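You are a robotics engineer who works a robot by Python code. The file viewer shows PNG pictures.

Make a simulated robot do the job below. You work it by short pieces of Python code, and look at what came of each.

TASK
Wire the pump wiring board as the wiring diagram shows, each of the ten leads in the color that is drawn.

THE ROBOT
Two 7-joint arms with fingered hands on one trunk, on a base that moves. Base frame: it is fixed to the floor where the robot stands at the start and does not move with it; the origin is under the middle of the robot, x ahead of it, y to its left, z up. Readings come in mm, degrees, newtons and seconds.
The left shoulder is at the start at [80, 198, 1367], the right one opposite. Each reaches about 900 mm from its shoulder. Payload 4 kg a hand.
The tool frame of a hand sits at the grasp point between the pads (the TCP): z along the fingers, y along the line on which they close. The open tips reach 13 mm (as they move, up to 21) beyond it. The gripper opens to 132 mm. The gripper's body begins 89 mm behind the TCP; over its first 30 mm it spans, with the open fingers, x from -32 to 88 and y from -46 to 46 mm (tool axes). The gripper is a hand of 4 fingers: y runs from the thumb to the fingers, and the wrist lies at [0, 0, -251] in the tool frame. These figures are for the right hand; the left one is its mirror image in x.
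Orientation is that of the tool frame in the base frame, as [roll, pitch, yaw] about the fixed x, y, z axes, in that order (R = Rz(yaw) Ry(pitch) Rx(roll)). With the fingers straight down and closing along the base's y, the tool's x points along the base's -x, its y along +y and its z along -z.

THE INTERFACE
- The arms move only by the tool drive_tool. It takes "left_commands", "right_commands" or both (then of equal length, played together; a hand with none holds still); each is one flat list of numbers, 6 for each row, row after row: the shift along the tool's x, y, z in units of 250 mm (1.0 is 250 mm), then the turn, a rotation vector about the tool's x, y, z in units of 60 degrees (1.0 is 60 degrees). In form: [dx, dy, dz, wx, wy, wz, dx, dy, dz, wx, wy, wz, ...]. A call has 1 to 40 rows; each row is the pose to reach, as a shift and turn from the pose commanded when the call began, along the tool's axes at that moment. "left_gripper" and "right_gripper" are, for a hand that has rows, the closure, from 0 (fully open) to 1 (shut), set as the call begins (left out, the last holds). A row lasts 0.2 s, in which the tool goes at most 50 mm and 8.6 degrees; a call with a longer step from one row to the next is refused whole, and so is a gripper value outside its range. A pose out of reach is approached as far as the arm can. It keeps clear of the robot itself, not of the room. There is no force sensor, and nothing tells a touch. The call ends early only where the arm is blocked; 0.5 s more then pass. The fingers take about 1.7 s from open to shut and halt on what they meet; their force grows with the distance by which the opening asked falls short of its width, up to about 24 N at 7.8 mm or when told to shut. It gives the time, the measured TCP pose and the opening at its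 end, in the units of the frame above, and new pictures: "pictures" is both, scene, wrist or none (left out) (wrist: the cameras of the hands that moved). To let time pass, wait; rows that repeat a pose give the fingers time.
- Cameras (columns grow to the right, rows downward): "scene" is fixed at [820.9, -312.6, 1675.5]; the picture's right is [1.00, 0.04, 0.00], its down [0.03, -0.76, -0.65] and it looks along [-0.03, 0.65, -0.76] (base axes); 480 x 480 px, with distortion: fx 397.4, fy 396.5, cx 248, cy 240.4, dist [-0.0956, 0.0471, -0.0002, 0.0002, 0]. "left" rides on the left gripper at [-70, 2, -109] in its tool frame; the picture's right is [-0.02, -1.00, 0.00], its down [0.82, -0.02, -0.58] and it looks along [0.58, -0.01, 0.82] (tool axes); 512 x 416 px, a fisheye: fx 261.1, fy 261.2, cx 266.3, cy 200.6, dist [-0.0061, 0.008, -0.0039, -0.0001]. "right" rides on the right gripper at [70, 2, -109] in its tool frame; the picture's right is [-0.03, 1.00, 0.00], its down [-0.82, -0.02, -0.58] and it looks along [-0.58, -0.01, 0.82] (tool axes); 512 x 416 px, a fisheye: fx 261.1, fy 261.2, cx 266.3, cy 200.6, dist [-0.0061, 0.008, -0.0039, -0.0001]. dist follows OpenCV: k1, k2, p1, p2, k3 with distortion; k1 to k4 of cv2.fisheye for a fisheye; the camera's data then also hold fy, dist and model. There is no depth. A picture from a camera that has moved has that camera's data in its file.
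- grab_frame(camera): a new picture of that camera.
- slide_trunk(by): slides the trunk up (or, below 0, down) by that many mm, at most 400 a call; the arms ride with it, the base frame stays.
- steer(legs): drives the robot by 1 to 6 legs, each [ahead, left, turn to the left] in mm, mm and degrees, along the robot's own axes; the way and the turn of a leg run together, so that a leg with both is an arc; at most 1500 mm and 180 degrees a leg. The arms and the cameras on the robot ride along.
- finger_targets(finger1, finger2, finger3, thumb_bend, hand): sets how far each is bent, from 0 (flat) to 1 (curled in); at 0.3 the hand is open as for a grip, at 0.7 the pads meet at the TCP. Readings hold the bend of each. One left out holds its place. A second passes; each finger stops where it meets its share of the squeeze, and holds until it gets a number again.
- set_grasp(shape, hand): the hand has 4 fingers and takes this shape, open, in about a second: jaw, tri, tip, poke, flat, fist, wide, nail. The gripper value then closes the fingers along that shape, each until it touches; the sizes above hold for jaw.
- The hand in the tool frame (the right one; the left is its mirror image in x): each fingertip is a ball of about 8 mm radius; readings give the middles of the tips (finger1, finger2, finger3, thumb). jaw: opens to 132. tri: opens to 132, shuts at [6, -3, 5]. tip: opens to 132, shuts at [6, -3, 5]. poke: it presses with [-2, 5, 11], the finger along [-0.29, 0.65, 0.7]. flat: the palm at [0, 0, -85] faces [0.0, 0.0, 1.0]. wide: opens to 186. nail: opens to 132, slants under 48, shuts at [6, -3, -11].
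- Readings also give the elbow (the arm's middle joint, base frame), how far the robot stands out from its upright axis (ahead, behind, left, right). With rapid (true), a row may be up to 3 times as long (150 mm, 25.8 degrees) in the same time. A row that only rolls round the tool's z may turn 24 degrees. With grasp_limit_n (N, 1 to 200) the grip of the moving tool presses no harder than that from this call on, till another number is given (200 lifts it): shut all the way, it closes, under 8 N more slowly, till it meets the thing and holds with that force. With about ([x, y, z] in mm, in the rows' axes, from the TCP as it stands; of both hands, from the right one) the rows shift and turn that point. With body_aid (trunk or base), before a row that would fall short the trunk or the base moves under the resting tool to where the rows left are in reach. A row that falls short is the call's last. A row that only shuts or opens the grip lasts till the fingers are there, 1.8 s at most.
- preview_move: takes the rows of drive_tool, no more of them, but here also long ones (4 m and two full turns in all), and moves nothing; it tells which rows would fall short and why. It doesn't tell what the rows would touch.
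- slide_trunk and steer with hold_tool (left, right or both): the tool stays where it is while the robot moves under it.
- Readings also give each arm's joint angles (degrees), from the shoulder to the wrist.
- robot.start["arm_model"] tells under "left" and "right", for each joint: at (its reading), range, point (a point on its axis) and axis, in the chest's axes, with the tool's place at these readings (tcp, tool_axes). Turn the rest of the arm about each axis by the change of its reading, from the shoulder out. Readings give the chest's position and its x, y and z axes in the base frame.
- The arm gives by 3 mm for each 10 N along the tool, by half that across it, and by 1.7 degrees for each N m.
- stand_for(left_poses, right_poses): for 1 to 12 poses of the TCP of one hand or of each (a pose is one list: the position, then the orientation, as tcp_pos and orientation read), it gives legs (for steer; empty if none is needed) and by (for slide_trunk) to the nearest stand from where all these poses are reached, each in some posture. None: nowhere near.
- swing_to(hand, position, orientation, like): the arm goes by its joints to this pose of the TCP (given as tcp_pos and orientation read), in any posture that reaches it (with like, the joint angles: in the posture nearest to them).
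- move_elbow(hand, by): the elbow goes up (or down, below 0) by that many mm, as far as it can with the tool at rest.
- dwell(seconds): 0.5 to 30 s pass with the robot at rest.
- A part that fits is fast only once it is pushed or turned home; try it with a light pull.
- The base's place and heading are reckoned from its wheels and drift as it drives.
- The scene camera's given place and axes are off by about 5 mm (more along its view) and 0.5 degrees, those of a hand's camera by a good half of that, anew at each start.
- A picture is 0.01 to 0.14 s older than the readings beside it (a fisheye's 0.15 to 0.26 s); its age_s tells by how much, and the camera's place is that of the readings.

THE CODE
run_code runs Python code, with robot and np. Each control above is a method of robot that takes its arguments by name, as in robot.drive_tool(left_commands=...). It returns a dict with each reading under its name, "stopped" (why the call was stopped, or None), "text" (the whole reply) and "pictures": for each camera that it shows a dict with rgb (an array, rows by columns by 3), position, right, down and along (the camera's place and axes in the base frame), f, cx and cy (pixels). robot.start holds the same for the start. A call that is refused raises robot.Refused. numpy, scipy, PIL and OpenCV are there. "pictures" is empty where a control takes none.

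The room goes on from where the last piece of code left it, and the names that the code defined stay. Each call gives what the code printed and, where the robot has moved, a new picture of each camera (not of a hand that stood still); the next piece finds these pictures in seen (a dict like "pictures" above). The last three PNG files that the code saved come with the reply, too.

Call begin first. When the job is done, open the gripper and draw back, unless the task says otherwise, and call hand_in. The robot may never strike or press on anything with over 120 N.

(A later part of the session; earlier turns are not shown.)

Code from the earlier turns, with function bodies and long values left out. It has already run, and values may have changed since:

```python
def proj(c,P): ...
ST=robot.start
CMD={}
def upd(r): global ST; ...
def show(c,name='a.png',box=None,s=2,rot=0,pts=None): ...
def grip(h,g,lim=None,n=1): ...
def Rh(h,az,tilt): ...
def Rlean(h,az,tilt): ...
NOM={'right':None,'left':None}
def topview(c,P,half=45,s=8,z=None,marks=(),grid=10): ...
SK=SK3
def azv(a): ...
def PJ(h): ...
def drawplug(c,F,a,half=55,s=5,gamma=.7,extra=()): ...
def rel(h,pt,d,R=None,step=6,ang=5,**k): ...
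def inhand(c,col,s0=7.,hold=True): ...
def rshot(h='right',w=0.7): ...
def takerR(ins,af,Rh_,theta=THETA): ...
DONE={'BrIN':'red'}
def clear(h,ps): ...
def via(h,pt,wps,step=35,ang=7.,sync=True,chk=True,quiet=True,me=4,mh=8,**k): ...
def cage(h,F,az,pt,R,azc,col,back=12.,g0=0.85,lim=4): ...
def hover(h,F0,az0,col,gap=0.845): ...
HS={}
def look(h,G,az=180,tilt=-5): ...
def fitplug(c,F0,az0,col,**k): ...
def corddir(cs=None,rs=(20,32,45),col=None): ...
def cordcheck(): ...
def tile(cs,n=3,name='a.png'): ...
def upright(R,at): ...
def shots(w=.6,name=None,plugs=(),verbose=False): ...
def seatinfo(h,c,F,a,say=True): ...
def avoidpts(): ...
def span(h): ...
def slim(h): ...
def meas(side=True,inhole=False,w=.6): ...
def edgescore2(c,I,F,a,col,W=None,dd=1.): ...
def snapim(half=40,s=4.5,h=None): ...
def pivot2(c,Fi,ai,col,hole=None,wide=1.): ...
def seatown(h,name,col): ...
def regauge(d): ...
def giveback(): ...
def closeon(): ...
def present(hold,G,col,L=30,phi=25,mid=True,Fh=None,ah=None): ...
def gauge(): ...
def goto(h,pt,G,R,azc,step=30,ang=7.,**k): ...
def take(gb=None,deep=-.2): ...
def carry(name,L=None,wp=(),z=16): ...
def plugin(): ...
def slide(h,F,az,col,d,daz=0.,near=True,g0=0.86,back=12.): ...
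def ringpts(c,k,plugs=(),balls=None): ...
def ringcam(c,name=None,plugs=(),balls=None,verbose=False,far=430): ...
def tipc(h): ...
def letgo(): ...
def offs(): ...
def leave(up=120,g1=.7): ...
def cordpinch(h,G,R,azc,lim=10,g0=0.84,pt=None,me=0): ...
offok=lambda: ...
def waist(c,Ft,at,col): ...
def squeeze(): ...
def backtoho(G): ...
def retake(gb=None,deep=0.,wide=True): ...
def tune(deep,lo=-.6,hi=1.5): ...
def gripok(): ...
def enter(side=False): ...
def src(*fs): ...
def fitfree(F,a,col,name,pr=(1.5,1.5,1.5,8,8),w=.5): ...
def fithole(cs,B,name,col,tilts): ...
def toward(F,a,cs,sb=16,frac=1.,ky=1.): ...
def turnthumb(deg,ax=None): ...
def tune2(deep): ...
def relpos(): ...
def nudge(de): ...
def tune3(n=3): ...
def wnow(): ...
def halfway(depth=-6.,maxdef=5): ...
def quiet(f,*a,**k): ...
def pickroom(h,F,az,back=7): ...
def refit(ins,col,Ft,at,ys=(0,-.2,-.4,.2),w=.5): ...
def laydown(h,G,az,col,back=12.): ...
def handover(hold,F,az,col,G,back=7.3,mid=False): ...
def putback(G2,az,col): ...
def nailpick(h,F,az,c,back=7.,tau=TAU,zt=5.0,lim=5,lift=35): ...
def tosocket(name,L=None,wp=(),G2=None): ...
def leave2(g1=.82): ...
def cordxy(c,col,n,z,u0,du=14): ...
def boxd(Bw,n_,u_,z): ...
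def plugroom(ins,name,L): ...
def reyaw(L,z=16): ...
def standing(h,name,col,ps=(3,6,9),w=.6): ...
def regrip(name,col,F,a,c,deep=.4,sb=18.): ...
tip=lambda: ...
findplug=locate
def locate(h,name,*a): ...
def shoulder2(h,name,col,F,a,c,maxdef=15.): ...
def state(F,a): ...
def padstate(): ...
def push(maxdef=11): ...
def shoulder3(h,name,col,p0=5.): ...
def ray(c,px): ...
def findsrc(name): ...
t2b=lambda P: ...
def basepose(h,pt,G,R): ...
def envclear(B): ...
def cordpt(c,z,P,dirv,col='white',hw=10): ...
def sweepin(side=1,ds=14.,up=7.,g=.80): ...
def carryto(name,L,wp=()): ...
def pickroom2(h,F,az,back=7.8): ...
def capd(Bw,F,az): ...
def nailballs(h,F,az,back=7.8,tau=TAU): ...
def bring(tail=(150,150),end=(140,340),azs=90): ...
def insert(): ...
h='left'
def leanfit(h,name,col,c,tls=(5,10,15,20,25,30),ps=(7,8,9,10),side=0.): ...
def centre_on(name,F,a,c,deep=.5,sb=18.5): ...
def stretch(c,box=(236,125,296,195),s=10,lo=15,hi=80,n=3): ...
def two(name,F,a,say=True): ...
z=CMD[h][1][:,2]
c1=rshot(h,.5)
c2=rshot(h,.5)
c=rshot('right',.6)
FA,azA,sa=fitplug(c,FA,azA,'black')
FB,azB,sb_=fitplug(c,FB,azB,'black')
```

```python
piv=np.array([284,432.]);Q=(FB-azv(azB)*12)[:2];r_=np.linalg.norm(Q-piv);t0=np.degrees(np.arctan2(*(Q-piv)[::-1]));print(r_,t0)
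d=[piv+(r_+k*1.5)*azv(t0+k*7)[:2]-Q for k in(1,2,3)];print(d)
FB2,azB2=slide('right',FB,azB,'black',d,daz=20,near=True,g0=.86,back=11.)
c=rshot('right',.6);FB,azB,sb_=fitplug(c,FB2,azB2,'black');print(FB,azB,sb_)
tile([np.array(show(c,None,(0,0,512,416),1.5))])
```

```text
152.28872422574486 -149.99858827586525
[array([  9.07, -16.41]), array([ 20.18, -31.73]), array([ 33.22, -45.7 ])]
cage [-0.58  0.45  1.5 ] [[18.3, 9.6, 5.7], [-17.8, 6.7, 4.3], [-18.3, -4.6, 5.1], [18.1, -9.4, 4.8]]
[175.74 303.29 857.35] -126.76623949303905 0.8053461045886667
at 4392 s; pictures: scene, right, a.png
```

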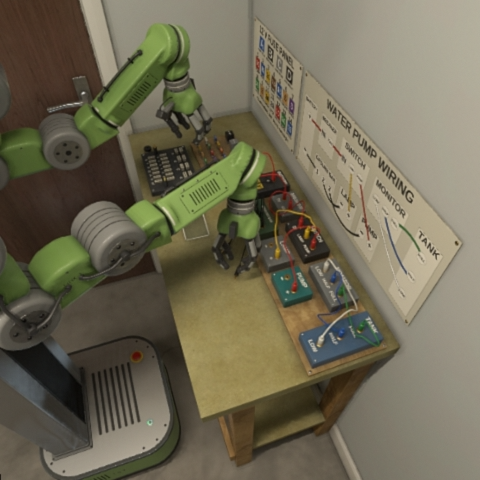

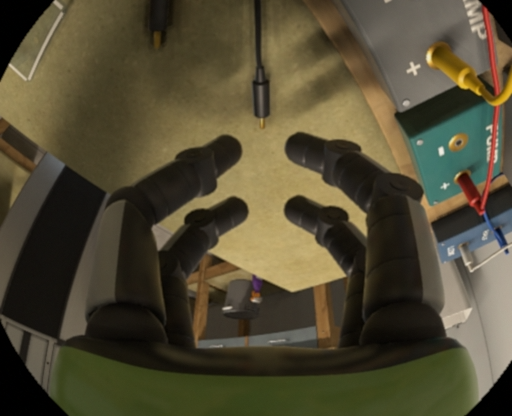

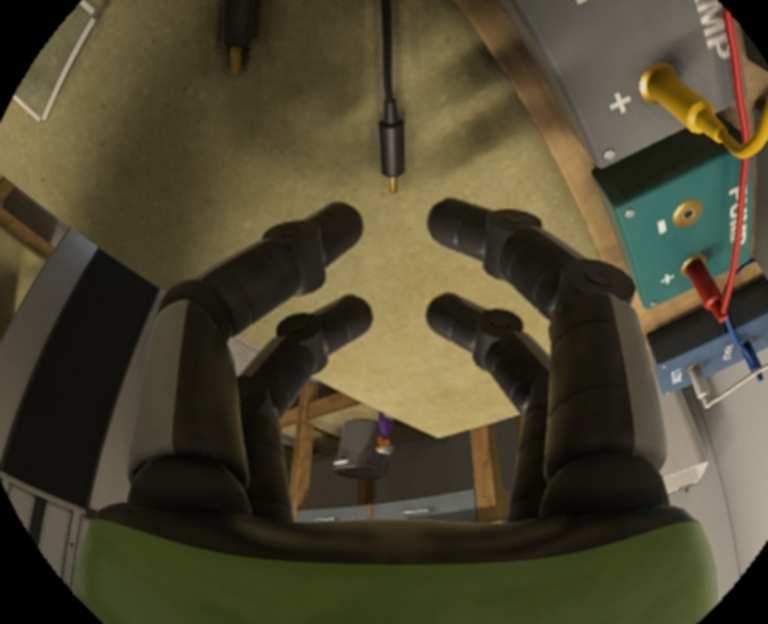

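```python
Bw=nailballs('right',FA,azA);print(pickroom2('right',FA,azA),[boxd(Bw,(78,155),(438,645),zt) for zt in(860,866,872)],envclear(Bw))
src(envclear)
rel('right',PJ('right'),[0,0,25],step=12)
upd(robot.set_grasp(shape='nail',hand='right'))
c,FA,azA,sc=hover('right',FA,azA,'black');tile([np.array(show(c,None,(0,0,512,416),1.5)),drawplug(c,FA,azv(azA),half=45,s=4)])
```

```text
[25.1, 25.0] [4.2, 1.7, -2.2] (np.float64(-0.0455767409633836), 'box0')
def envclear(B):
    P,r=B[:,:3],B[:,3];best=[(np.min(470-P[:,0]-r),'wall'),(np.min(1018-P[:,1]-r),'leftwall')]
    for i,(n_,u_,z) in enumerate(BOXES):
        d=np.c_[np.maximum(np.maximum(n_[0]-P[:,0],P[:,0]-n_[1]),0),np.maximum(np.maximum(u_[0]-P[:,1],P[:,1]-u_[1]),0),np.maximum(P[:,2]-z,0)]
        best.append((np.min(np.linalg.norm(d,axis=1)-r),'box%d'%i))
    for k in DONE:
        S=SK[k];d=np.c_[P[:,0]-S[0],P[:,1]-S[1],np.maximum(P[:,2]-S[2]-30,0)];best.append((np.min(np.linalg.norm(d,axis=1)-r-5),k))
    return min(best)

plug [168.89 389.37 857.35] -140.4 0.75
at 4401 s; pictures: scene, right, a.png
```

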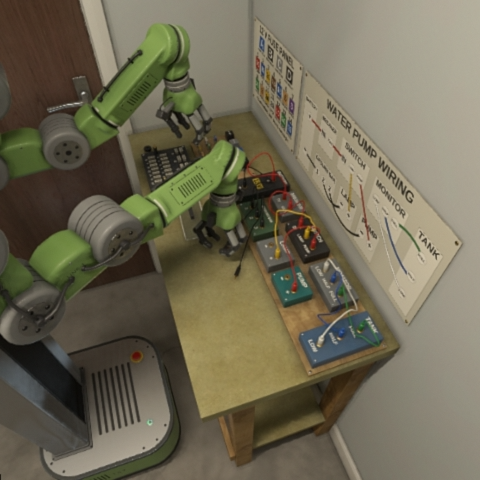

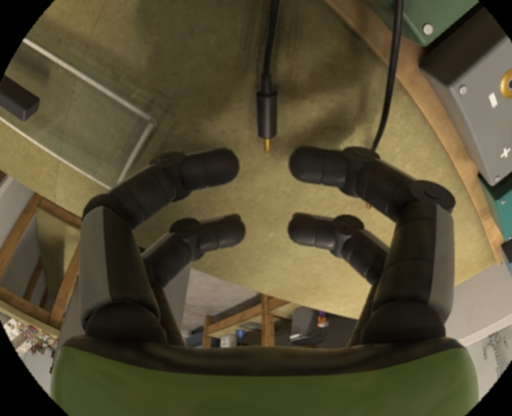

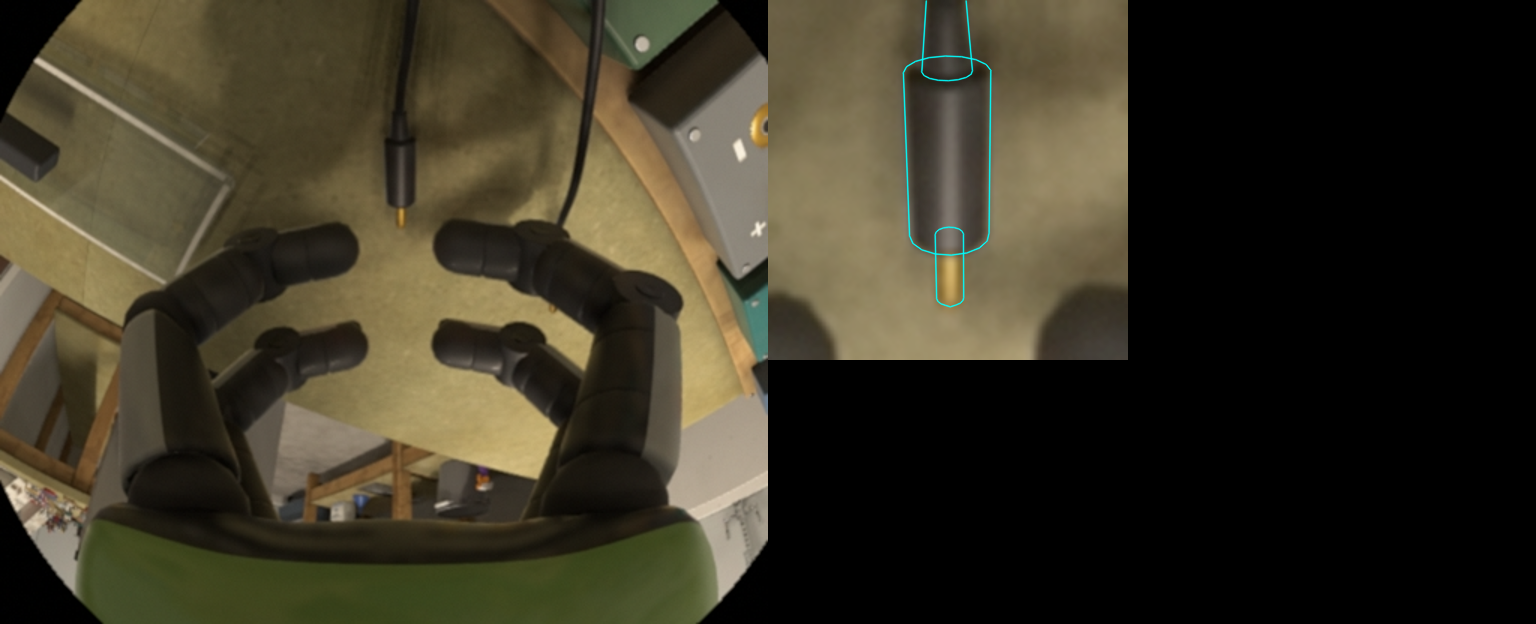

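```python
c1,c2=nailpick('right',FA,azA,c,back=7.8);tc,Ft,at=inhand(c2,'black',7.8);print(span('right'))
tile([np.array(show(c1,None,(100,40,420,300),1.5)),drawplug(tc,Ft,at,half=45,s=4)])
```

```text
down [ 0.64  2.14 -0.73] down [-0.24  0.95 -1.17] span 22.9 -> 22.9
22.9
at 4409 s; pictures: scene, right, a.png
```

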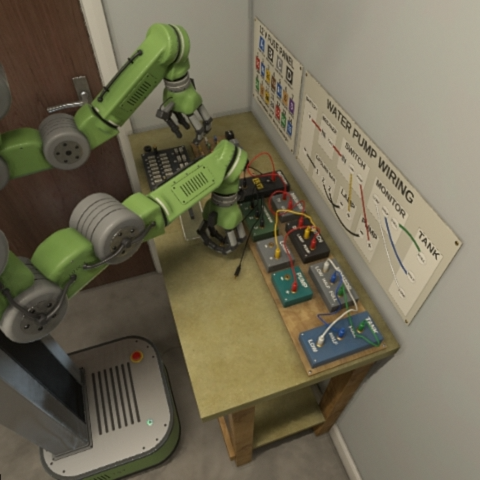

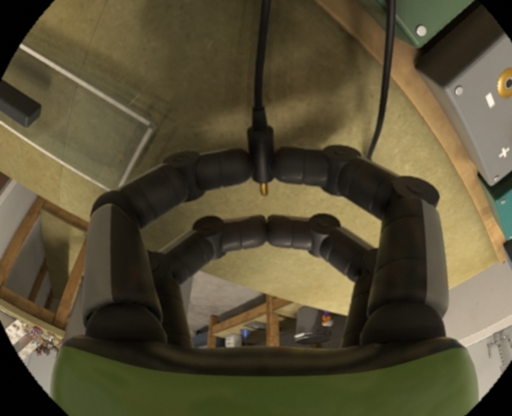

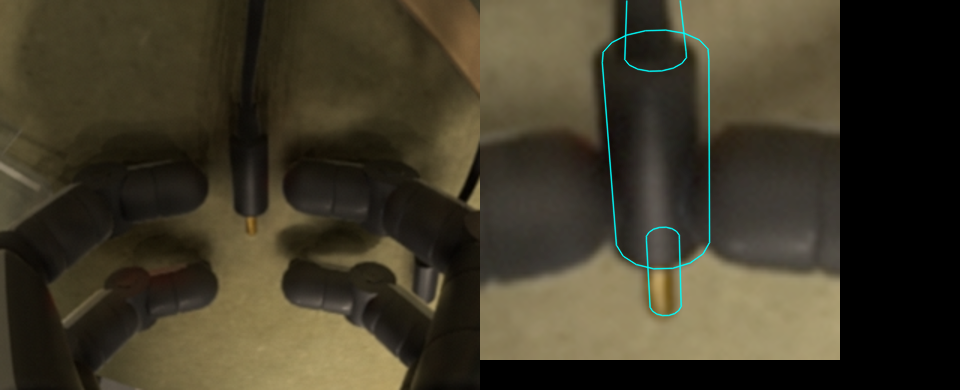

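```python
ims=present('right',[178,395,972],'black',mid=False);room=cordcheck();tile(ims if isinstance(ims,list) else [ims])
```

```text
held [0.88 1.07] [ 9.8  -0.91 -6.27] [-1.    0.01 -0.07] from front 8.0 span 19.9 [5, 5]
cord [0.63 0.67 0.4 ] in taker [ 0.53 -0.45 -0.72] q 0.75 room 13.8
at 4419 s; pictures: scene, right, left, a.png
```

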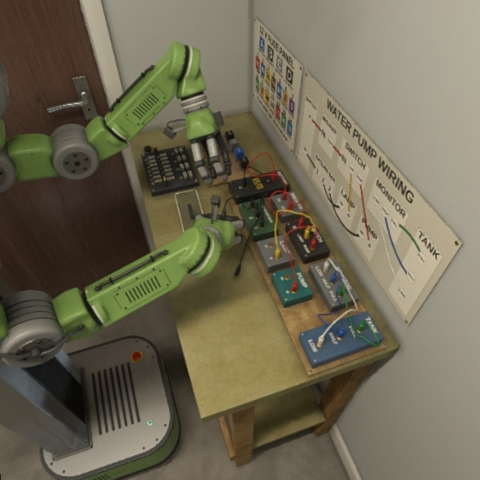

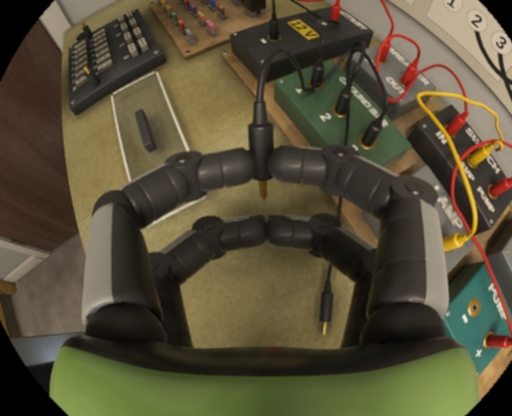

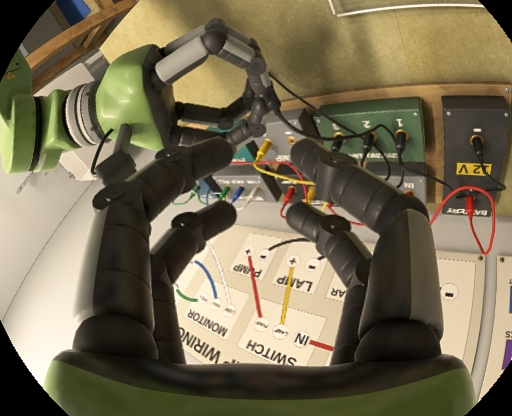

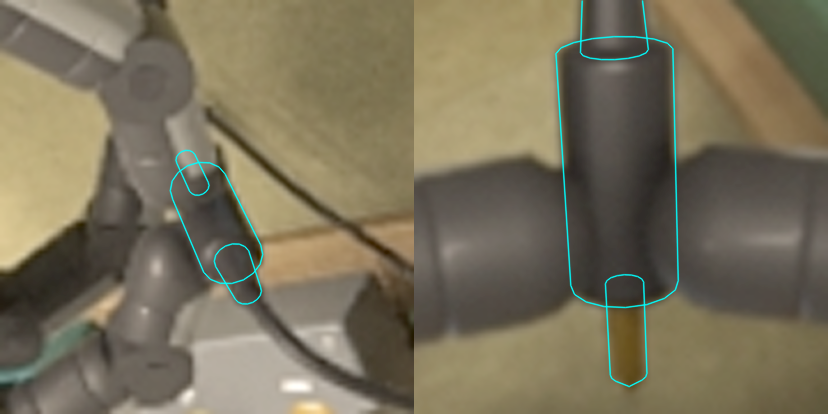

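```python
print(ST['right_fingertips']);upd(robot.dwell(seconds=1.));print(ST['right_fingertips'],span('right'))
print(HS['af'],HS['Ff']);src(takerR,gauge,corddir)
import inspect as _i
print(findsrc('take') if callable(findsrc) else '')
```

```text
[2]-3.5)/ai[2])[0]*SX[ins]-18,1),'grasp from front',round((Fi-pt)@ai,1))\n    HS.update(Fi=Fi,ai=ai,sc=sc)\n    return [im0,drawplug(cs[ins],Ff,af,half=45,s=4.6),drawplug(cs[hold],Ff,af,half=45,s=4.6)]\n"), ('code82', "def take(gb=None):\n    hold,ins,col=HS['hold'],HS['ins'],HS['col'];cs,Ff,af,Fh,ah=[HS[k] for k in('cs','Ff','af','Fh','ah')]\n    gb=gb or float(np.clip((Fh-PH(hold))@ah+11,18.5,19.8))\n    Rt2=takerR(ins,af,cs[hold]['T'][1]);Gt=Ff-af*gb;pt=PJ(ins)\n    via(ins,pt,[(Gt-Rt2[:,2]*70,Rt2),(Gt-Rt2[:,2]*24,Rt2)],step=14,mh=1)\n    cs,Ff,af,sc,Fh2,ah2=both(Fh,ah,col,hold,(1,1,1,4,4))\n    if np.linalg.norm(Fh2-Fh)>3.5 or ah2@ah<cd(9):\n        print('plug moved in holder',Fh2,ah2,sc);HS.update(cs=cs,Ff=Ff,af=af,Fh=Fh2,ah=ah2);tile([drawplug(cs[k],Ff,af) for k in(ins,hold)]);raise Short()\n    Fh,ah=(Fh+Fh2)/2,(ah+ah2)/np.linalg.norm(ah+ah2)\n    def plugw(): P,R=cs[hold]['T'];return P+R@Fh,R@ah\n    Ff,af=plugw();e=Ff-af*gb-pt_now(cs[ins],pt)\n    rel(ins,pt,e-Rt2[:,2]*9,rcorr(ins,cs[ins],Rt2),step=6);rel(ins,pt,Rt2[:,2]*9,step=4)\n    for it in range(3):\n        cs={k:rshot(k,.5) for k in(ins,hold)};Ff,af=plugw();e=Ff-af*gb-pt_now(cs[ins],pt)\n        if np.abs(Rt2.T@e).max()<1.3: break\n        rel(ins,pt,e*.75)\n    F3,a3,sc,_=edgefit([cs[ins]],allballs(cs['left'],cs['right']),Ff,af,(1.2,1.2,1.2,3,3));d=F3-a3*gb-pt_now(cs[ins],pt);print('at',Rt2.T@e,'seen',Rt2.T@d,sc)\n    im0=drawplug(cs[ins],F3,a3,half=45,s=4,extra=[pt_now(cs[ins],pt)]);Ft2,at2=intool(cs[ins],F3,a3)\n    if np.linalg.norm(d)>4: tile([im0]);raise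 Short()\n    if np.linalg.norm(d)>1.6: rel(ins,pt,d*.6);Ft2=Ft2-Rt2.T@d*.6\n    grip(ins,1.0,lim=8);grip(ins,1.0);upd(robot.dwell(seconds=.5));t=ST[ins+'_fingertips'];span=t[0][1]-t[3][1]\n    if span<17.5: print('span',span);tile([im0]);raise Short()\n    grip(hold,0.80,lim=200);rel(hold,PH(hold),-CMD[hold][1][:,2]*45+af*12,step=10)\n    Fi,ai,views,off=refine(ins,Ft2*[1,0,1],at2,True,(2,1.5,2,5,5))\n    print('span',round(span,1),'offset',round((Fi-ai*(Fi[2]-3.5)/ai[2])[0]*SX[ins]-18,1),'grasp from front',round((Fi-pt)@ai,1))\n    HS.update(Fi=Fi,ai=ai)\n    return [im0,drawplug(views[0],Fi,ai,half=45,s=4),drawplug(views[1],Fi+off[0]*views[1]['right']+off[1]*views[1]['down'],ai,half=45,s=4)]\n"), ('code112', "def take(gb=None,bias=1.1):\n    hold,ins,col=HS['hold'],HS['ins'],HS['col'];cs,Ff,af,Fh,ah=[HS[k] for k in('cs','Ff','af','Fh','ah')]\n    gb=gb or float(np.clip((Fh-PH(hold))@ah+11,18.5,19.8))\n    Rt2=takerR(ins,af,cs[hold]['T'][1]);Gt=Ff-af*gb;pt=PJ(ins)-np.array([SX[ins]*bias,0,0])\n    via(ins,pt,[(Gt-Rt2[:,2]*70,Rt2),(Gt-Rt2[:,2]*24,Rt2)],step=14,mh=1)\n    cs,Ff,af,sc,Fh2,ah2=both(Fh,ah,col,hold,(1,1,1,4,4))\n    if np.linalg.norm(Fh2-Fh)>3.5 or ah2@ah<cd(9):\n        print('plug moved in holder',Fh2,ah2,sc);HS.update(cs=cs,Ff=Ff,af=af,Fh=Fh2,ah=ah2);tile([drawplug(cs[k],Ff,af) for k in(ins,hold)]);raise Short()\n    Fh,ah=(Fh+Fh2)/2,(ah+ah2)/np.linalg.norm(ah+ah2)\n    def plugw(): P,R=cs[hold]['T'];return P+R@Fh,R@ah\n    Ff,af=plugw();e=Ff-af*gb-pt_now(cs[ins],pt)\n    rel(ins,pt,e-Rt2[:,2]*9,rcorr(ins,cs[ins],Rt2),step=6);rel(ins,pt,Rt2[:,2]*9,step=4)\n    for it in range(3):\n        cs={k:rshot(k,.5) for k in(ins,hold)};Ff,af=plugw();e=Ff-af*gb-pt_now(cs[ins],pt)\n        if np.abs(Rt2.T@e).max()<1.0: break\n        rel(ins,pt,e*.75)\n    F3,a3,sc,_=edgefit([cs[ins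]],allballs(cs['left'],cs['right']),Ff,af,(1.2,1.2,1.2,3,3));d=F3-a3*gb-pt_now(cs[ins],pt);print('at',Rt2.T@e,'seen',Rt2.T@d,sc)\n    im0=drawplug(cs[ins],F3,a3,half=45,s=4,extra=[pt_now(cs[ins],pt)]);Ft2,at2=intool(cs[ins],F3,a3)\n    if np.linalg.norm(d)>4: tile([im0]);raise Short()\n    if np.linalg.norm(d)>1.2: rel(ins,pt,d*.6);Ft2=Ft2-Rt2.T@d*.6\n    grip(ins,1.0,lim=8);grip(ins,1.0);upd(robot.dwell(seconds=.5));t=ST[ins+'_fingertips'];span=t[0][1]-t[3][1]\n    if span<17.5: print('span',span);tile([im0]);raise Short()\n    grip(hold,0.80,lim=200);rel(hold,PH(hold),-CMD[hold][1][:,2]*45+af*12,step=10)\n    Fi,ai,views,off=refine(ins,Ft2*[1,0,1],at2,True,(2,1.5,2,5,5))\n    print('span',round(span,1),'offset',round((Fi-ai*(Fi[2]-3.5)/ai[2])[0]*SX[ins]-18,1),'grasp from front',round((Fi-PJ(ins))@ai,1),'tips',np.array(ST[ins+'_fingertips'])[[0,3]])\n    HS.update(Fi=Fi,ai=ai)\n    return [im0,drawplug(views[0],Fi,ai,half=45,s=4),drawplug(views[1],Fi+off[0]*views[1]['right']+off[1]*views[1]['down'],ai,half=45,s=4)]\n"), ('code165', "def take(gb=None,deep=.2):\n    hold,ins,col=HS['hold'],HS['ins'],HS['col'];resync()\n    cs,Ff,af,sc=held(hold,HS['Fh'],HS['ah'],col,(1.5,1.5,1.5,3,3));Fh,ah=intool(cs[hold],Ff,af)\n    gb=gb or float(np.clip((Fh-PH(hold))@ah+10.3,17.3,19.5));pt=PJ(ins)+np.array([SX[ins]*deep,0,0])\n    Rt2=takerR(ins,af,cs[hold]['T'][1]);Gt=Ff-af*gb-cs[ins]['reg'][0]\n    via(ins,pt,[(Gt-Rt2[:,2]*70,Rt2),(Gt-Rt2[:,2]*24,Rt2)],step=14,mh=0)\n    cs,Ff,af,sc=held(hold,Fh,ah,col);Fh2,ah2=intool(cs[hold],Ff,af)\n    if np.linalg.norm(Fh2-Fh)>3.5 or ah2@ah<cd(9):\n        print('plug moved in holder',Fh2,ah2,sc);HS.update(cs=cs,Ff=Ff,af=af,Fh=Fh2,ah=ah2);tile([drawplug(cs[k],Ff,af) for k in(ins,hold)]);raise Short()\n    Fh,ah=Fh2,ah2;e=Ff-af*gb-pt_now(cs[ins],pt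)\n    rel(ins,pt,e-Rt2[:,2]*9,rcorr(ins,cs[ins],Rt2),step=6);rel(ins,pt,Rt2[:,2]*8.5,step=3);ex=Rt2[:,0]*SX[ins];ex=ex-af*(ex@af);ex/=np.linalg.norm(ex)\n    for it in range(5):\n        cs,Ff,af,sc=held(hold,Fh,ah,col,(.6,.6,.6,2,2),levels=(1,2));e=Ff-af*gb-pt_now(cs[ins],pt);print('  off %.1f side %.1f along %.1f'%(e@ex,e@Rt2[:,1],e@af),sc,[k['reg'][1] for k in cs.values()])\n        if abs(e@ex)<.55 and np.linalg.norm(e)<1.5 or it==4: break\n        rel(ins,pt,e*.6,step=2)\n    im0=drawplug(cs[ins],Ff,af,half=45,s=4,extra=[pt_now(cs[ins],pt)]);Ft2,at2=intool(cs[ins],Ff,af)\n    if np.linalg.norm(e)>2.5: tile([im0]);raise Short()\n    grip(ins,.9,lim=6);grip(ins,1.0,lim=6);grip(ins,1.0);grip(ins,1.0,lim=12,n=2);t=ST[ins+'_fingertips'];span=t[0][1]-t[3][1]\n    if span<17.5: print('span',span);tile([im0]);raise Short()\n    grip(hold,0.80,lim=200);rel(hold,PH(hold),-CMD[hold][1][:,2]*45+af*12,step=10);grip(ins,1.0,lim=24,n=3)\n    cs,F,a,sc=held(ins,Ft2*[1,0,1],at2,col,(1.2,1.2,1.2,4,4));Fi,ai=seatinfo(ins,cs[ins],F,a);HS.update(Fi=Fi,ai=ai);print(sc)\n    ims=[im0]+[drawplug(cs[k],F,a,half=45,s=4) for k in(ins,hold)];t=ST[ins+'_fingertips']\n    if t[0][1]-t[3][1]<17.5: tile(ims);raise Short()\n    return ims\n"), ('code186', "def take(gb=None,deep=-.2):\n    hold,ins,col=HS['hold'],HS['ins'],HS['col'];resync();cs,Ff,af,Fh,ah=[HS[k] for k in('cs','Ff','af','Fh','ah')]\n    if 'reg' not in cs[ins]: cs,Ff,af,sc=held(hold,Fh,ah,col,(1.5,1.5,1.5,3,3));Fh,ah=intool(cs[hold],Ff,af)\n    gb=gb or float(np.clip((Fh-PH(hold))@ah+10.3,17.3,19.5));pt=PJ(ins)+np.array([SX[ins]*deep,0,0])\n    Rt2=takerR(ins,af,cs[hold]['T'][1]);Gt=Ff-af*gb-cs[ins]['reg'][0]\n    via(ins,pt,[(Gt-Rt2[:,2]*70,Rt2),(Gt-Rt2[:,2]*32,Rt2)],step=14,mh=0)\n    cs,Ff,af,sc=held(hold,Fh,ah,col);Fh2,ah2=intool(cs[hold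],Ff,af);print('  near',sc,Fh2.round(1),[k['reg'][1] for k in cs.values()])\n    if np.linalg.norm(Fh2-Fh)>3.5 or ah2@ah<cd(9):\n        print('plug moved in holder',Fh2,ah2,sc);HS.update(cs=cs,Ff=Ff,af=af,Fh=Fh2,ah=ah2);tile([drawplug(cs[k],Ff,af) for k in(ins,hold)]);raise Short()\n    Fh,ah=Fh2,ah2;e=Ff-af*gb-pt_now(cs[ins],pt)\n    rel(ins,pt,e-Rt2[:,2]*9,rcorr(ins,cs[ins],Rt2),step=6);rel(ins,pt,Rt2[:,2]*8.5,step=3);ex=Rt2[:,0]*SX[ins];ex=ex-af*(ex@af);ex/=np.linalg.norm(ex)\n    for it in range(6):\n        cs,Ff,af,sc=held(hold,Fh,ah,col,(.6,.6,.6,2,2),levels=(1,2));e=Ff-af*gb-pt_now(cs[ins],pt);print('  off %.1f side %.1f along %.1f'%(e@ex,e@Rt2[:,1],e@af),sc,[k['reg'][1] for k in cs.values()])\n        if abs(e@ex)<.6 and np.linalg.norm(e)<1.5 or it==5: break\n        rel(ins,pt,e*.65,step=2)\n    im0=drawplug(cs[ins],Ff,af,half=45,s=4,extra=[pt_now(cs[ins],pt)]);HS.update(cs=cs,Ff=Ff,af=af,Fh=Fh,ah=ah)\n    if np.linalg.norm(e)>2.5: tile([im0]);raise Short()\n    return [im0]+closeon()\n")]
at 4420 s; pictures: scene
```

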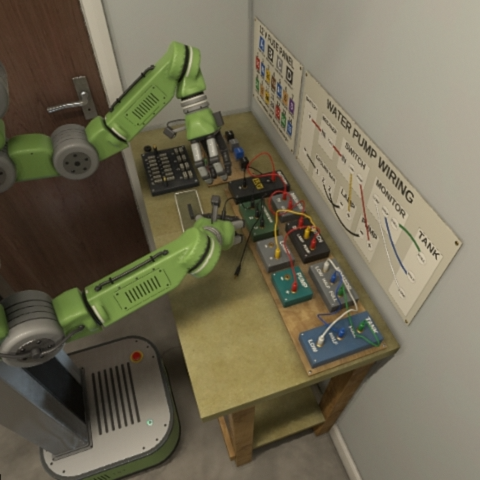

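```python
print(ST['right_fingertips'],span('right'),HS['af'],HS['Ff']);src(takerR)
c=rshot('right',.5);tile([stretch(c,(226,110,306,210),7,15,110,2)])
```

```text
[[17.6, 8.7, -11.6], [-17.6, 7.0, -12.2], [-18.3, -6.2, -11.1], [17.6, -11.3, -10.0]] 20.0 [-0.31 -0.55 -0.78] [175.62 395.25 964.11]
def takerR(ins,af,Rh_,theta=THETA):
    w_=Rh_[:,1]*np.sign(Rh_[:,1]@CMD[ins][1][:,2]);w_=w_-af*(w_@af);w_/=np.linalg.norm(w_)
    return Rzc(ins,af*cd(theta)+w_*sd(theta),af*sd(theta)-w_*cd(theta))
at 4421 s; pictures: scene, a.png
```

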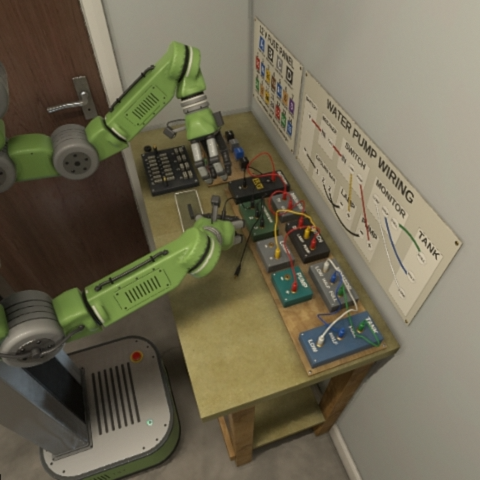

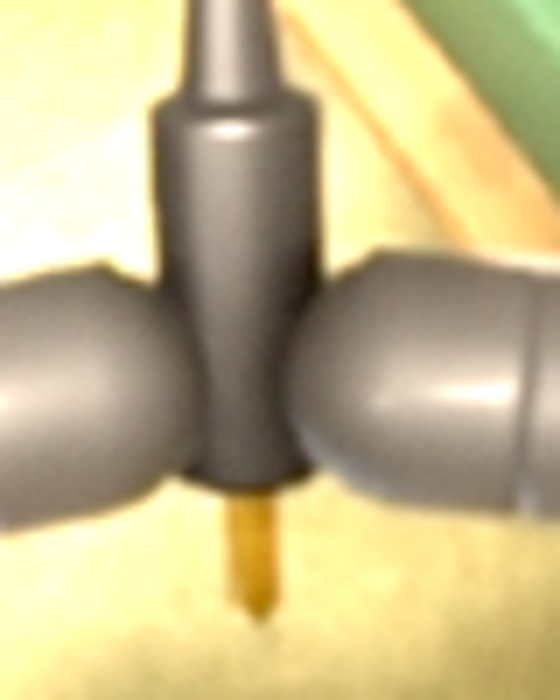

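```python
ims=take(deep=1.0);c=rshot('left',.5);tile(ims+[stretch(c,(231,115,301,195),6,12,75,2)],3);print(span('left'),span('right'))
```

```text
near [0.87 0.96] [ 9.8 -1.3 -6.2] [2, 6]
  off 1.7 side 0.4 along -0.7 [0.55 0.84] [3, 5]
  off 0.9 side -0.6 along 0.5 [0.66 0.87] [3, 5]
  off -1.8 side -1.5 along 0.8 [0.7  1.03] [2, 5]
  off -0.7 side -0.1 along 0.9 [0.67 1.02] [2, 5]
  off 0.6 side 0.5 along -0.5 [0.6  0.89] [3, 5]
  span 22.5 holder shift -0.1 waist (np.float64(0.6), np.float64(0.1))
22.5 20.7
at 4438 s; pictures: scene, left, a.png
```

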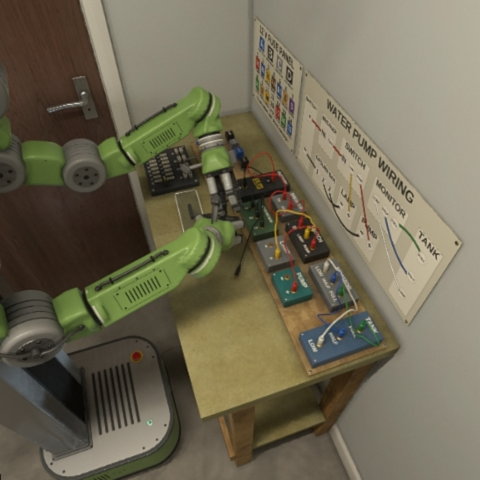

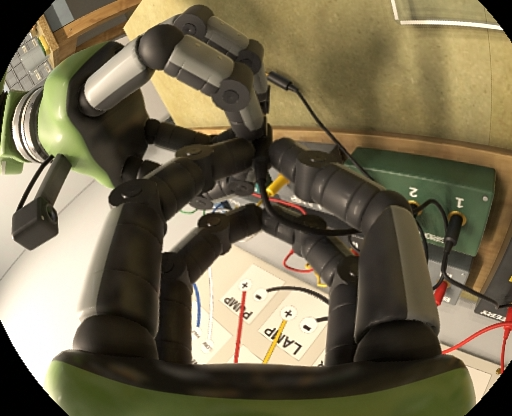

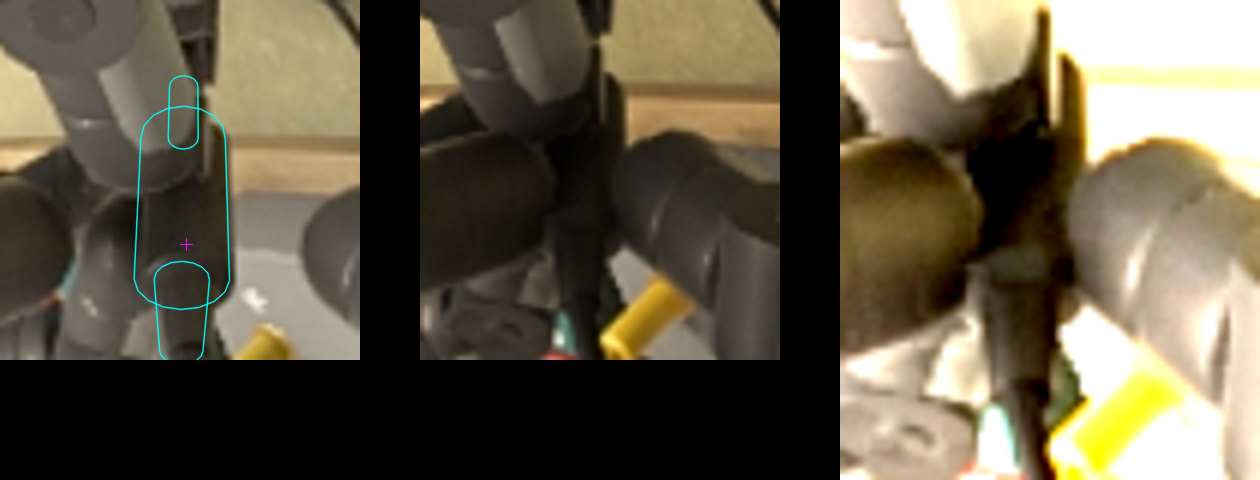

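```python
ims=letgo();c=rshot('left',.5);tile(ims+[stretch(c,(231,115,301,195),6,12,75,2)],3);print(span('left'),ST['left_fingertips'],waist(c,HS['Fi'],HS['ai'],'black'))
```

```text
span 22.5 offset -0.7 from front 18.6 axis [-0.37  0.01  0.93]
[1.15 0.87] [3, 7] 22.5
22.5 [[-17.9, 11.4, 3.1], [17.7, 5.2, 2.5], [18.0, -5.8, 2.6], [-18.7, -11.1, 4.7]] (np.float64(0.63), np.float64(0.5))
at 4443 s; pictures: scene, right, a.png
```

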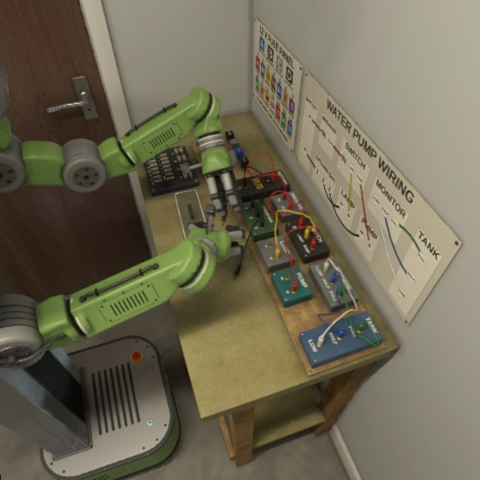

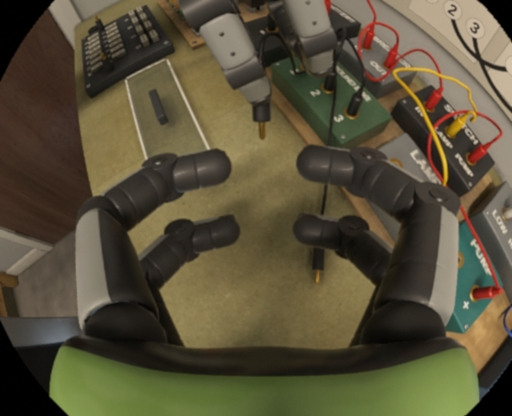

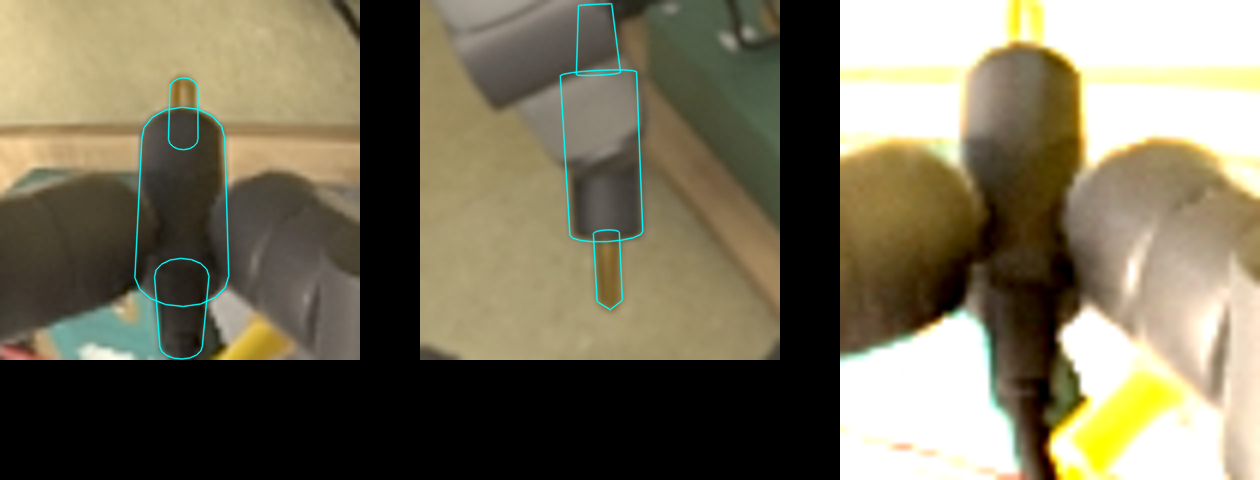

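```python
grip('left',1.0,lim=10)
for L in(-50,-40,-30,-20,-10,0,10,30,45): print(L,plugroom('left','L-',L))
```

```text
-50 ((-7.1, 'L+'), 133.7)
-40 ((-5.6, 'L+'), 136.6)
-30 ((0.0, 'L+'), 140.8)
-20 ((4.6, 'L+'), 142.8)
-10 ((3.7, 'L+'), 145.2)
0 ((-0.5, 'L+'), 145.3)
10 ((-6.0, 'L+'), 145.4)
30 ((-3.9, 'L+'), 141.5)
45 ((5.8, 'L+'), 135.3)
at 4444 s; pictures: scene
```

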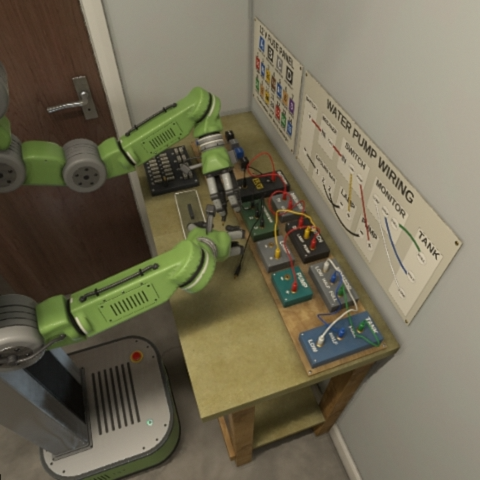

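```python
carryto('L-',-18,wp=[(210,380,985),(262,350,975)])
```

```text
tip [ 0.9 -0.5 14.6]  tilt [-0.4 -0.9] err [-0.1 -0.4 -0.9] fit 0.72 n [11] span 22.2 offset -0.6 from front 18.7 axis [-0.36  0.03  0.93]
waist (np.float64(0.44), np.float64(-2.2))
at 4455 s; pictures: scene, right, left, a.png
```

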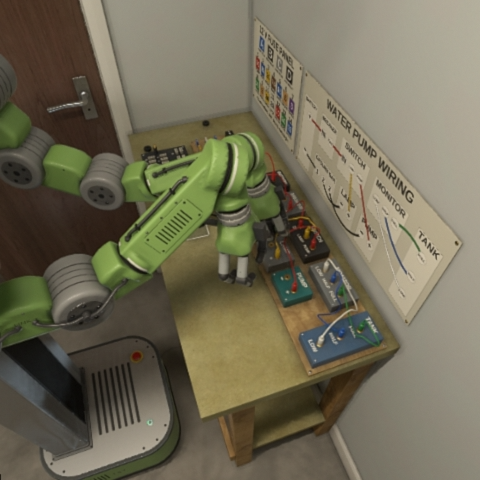

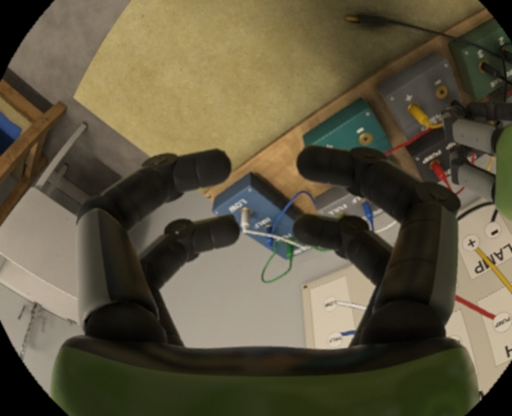

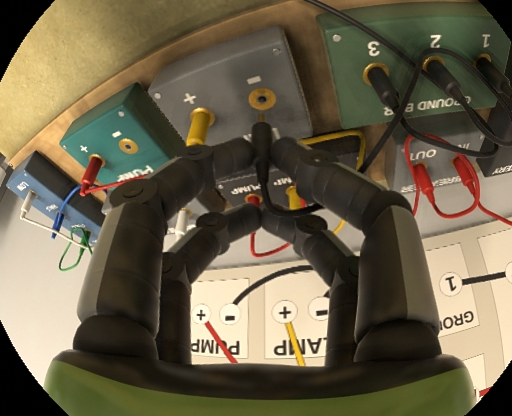

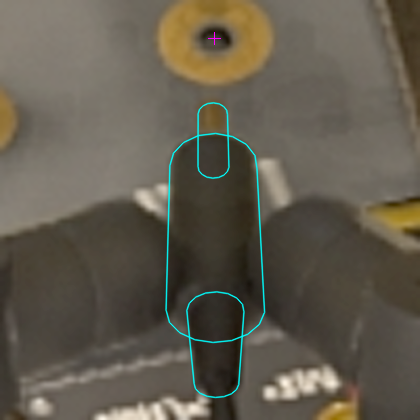

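```python
def sideview(name,azr,D=225,z=922,g=.3):
    hr='right';S=SK[name];R=Rlean(hr,azr+180,18);C=S+azv(azr)*D;P=C-R@NOM[hr][0];P[2]=z
    if ST['right_shape']!='jaw': upd(robot.set_grasp(shape='jaw',hand=hr))
    grip(hr,g,lim=200);print(P.round(),clear(hr,[(P,R)]))
    goto(hr,np.zeros(3),np.r_[(P+azv(azr)*50)[:2],1010],R,azr);via(hr,np.zeros(3),[(P,R)],step=15)
sideview('L-',232)
S=SK['L-'];cs,F,a=two('L-',HS['F'],HS['a'])
tile([drawplug(cs['left'],F,a,half=70,s=4,extra=[S]),drawplug(cs['right'],F,a,half=40,s=7,extra=[S])])
```

```text
[208. 241. 922.] ((np.float64(9.179292763497795), 'P+'), np.float64(50.60361479911087))
[ 1.3 -0.6 26.4] lean far 0.7 side 1.3 [0.89 0.67] pinch [ 0.4 -0.2 45.4] err [-0.1 -0.5 -0.8] span 22.2 offset -1.2 from front 18.9 axis [-0.38  0.04  0.93]
at 4464 s; pictures: scene, right, a.png
```

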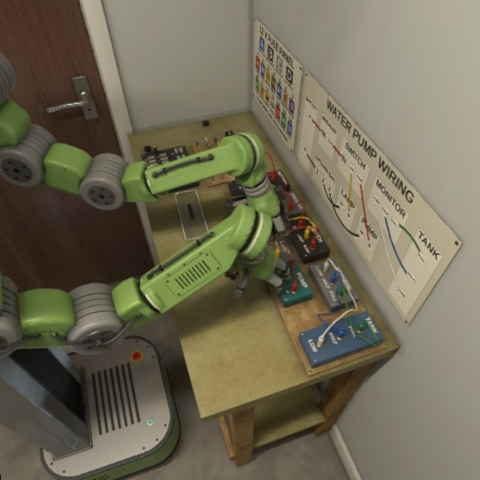

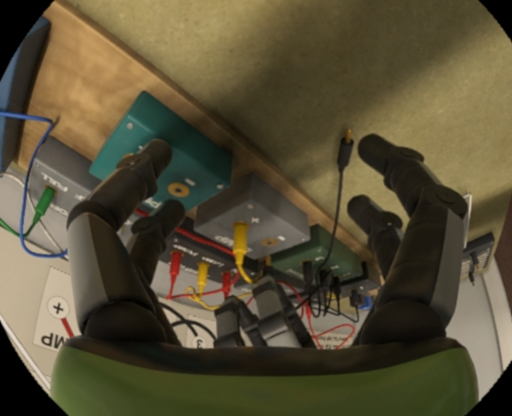

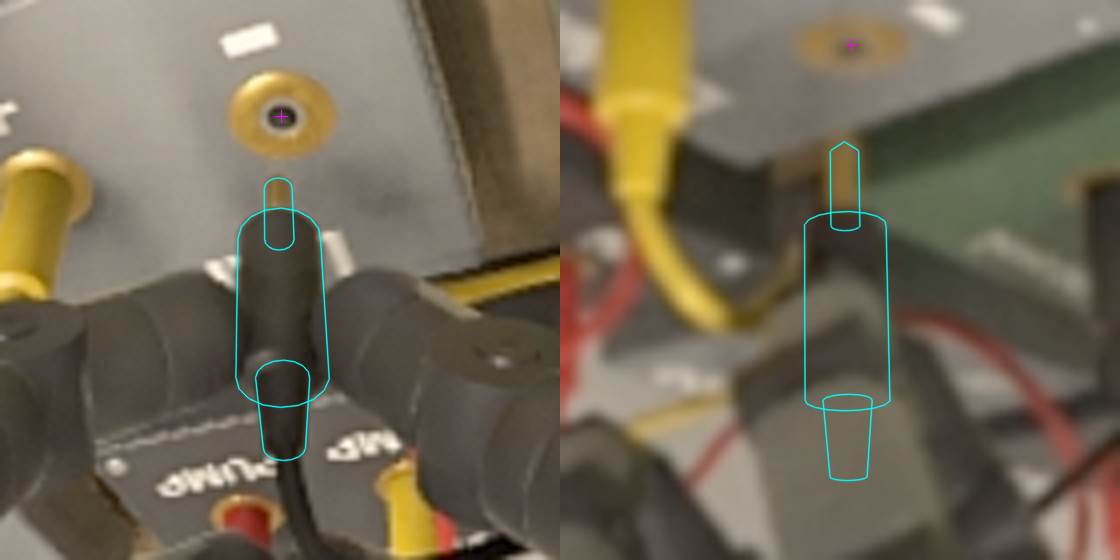

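```python
h='left';ims=quiet(enter,True);print(HS['good']);cs,F,a=two('L-',HS['F'],HS['a'])
tile([drawplug(cs['left'],F,a,half=70,s=4,extra=[S]),drawplug(cs['right'],F,a,half=40,s=7,extra=[S]),stretch(cs['left'],(231,115,301,195),6,12,85,1)],3)
```

```text
tip [0.7 0.5 4. ] ('own', array([0.5, 0.5, 4.4])) tilt [ 0.1 -0.3] err [ 0.5 -0.2 -2. ] 0.71 n [7, 5] 22.2 -1.6 19.3
 tip [ 0.8 -0.6 1.7] ('own', array([ 1. , -0.5, 2. ])) tilt [ 0.3 -0.4] err [ 1.5 0.2 -0.9] 0.76 n [8, 6] 22.2 -1.5 19.8
 tip [-0. -0.4 -0.5] ('own', array([ 0.6, -0.4, -0.6])) tilt [-0.3 -0.3] err [ 1. -0.1 -1.4] 0.75 n [7, 5] 22.2 -1.9 19.7
 tip [-0.7 -0.3 -3.3] ('own', array([ 0. , -0.6, -1.5])) tilt [-1.2 0. ] err [ 0.2 0.4 -0.5] 0.45 n [7, 6] 10.8 -1.6 21.5

False
[-1.8  0.3  7.2] lean far 3.0 side 0.2 [0.62 0.47] pinch [-1.7 -0.6 30.3] err [ 0.1  0.5 -0.5] span 9.6 offset -0.9 from front 23.1 axis [-0.42  0.04  0.9 ]
at 4473 s; pictures: scene, left, a.png
```

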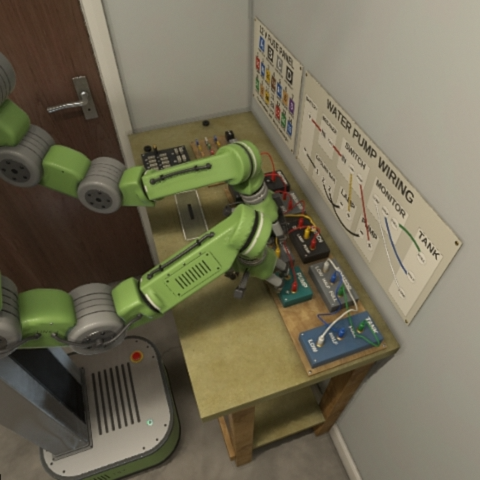

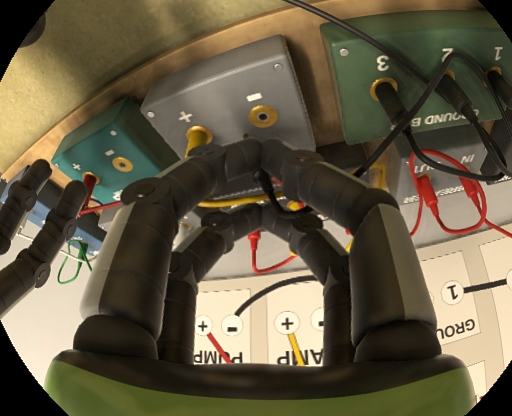

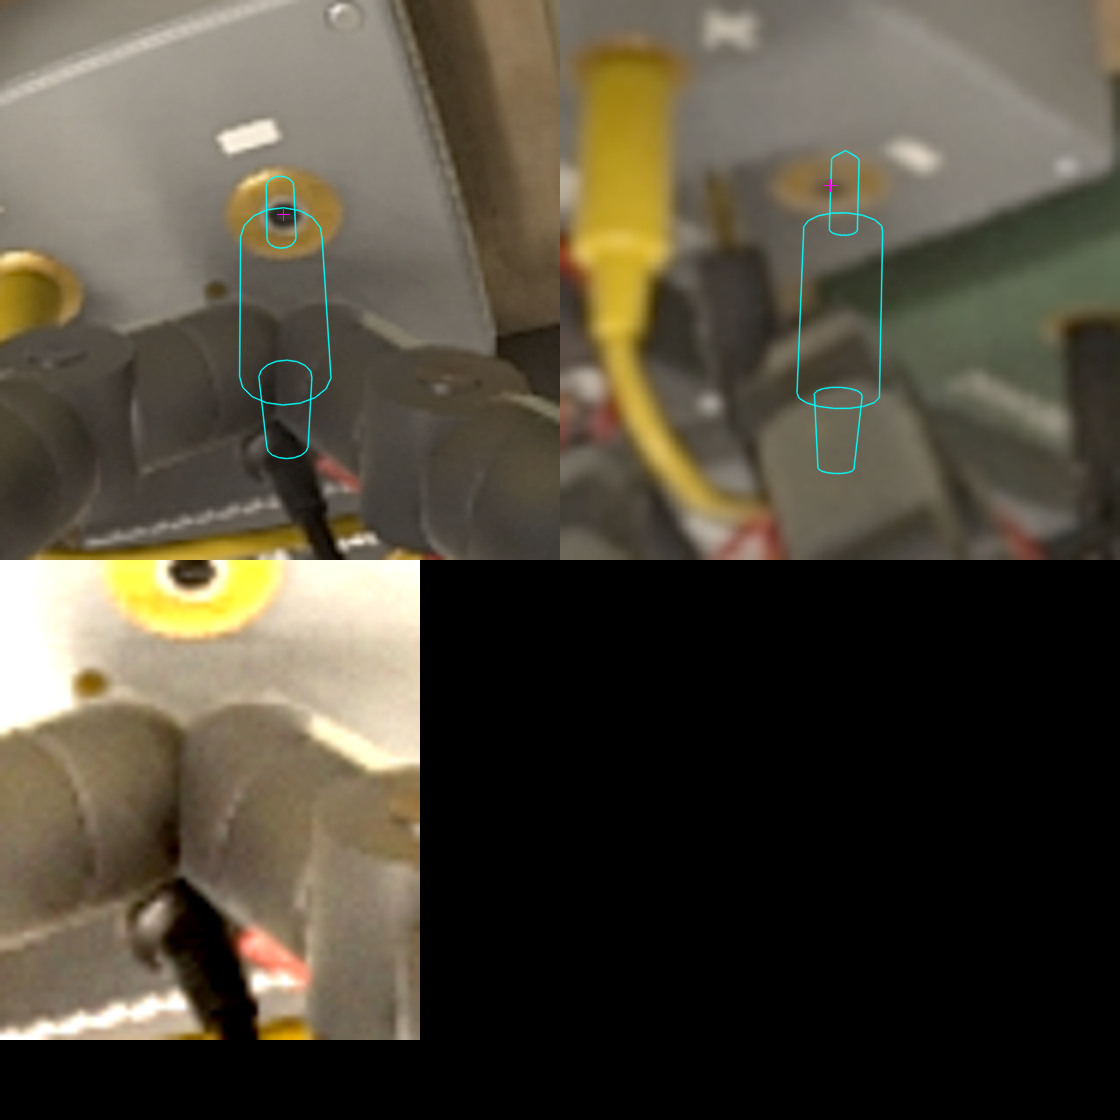

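```python
cs,B=shots(.5,'L-',[]);cl,cr=cs['left'],cs['right']
uvr=proj(cr,S[None])[0];print(uvr,proj(cl,S[None])[0])
b=(int(uvr[0])-50,int(uvr[1])-25,int(uvr[0])+40,int(uvr[1])+85);print(b)
tile([np.array(show(cr,None,b,7)),np.array(show(cl,None,(216,105,336,235),6))])
```

```text
[269.24 242.23] [262.39 116.15]
(219, 217, 309, 327)
at 4474 s; pictures: scene, a.png
```

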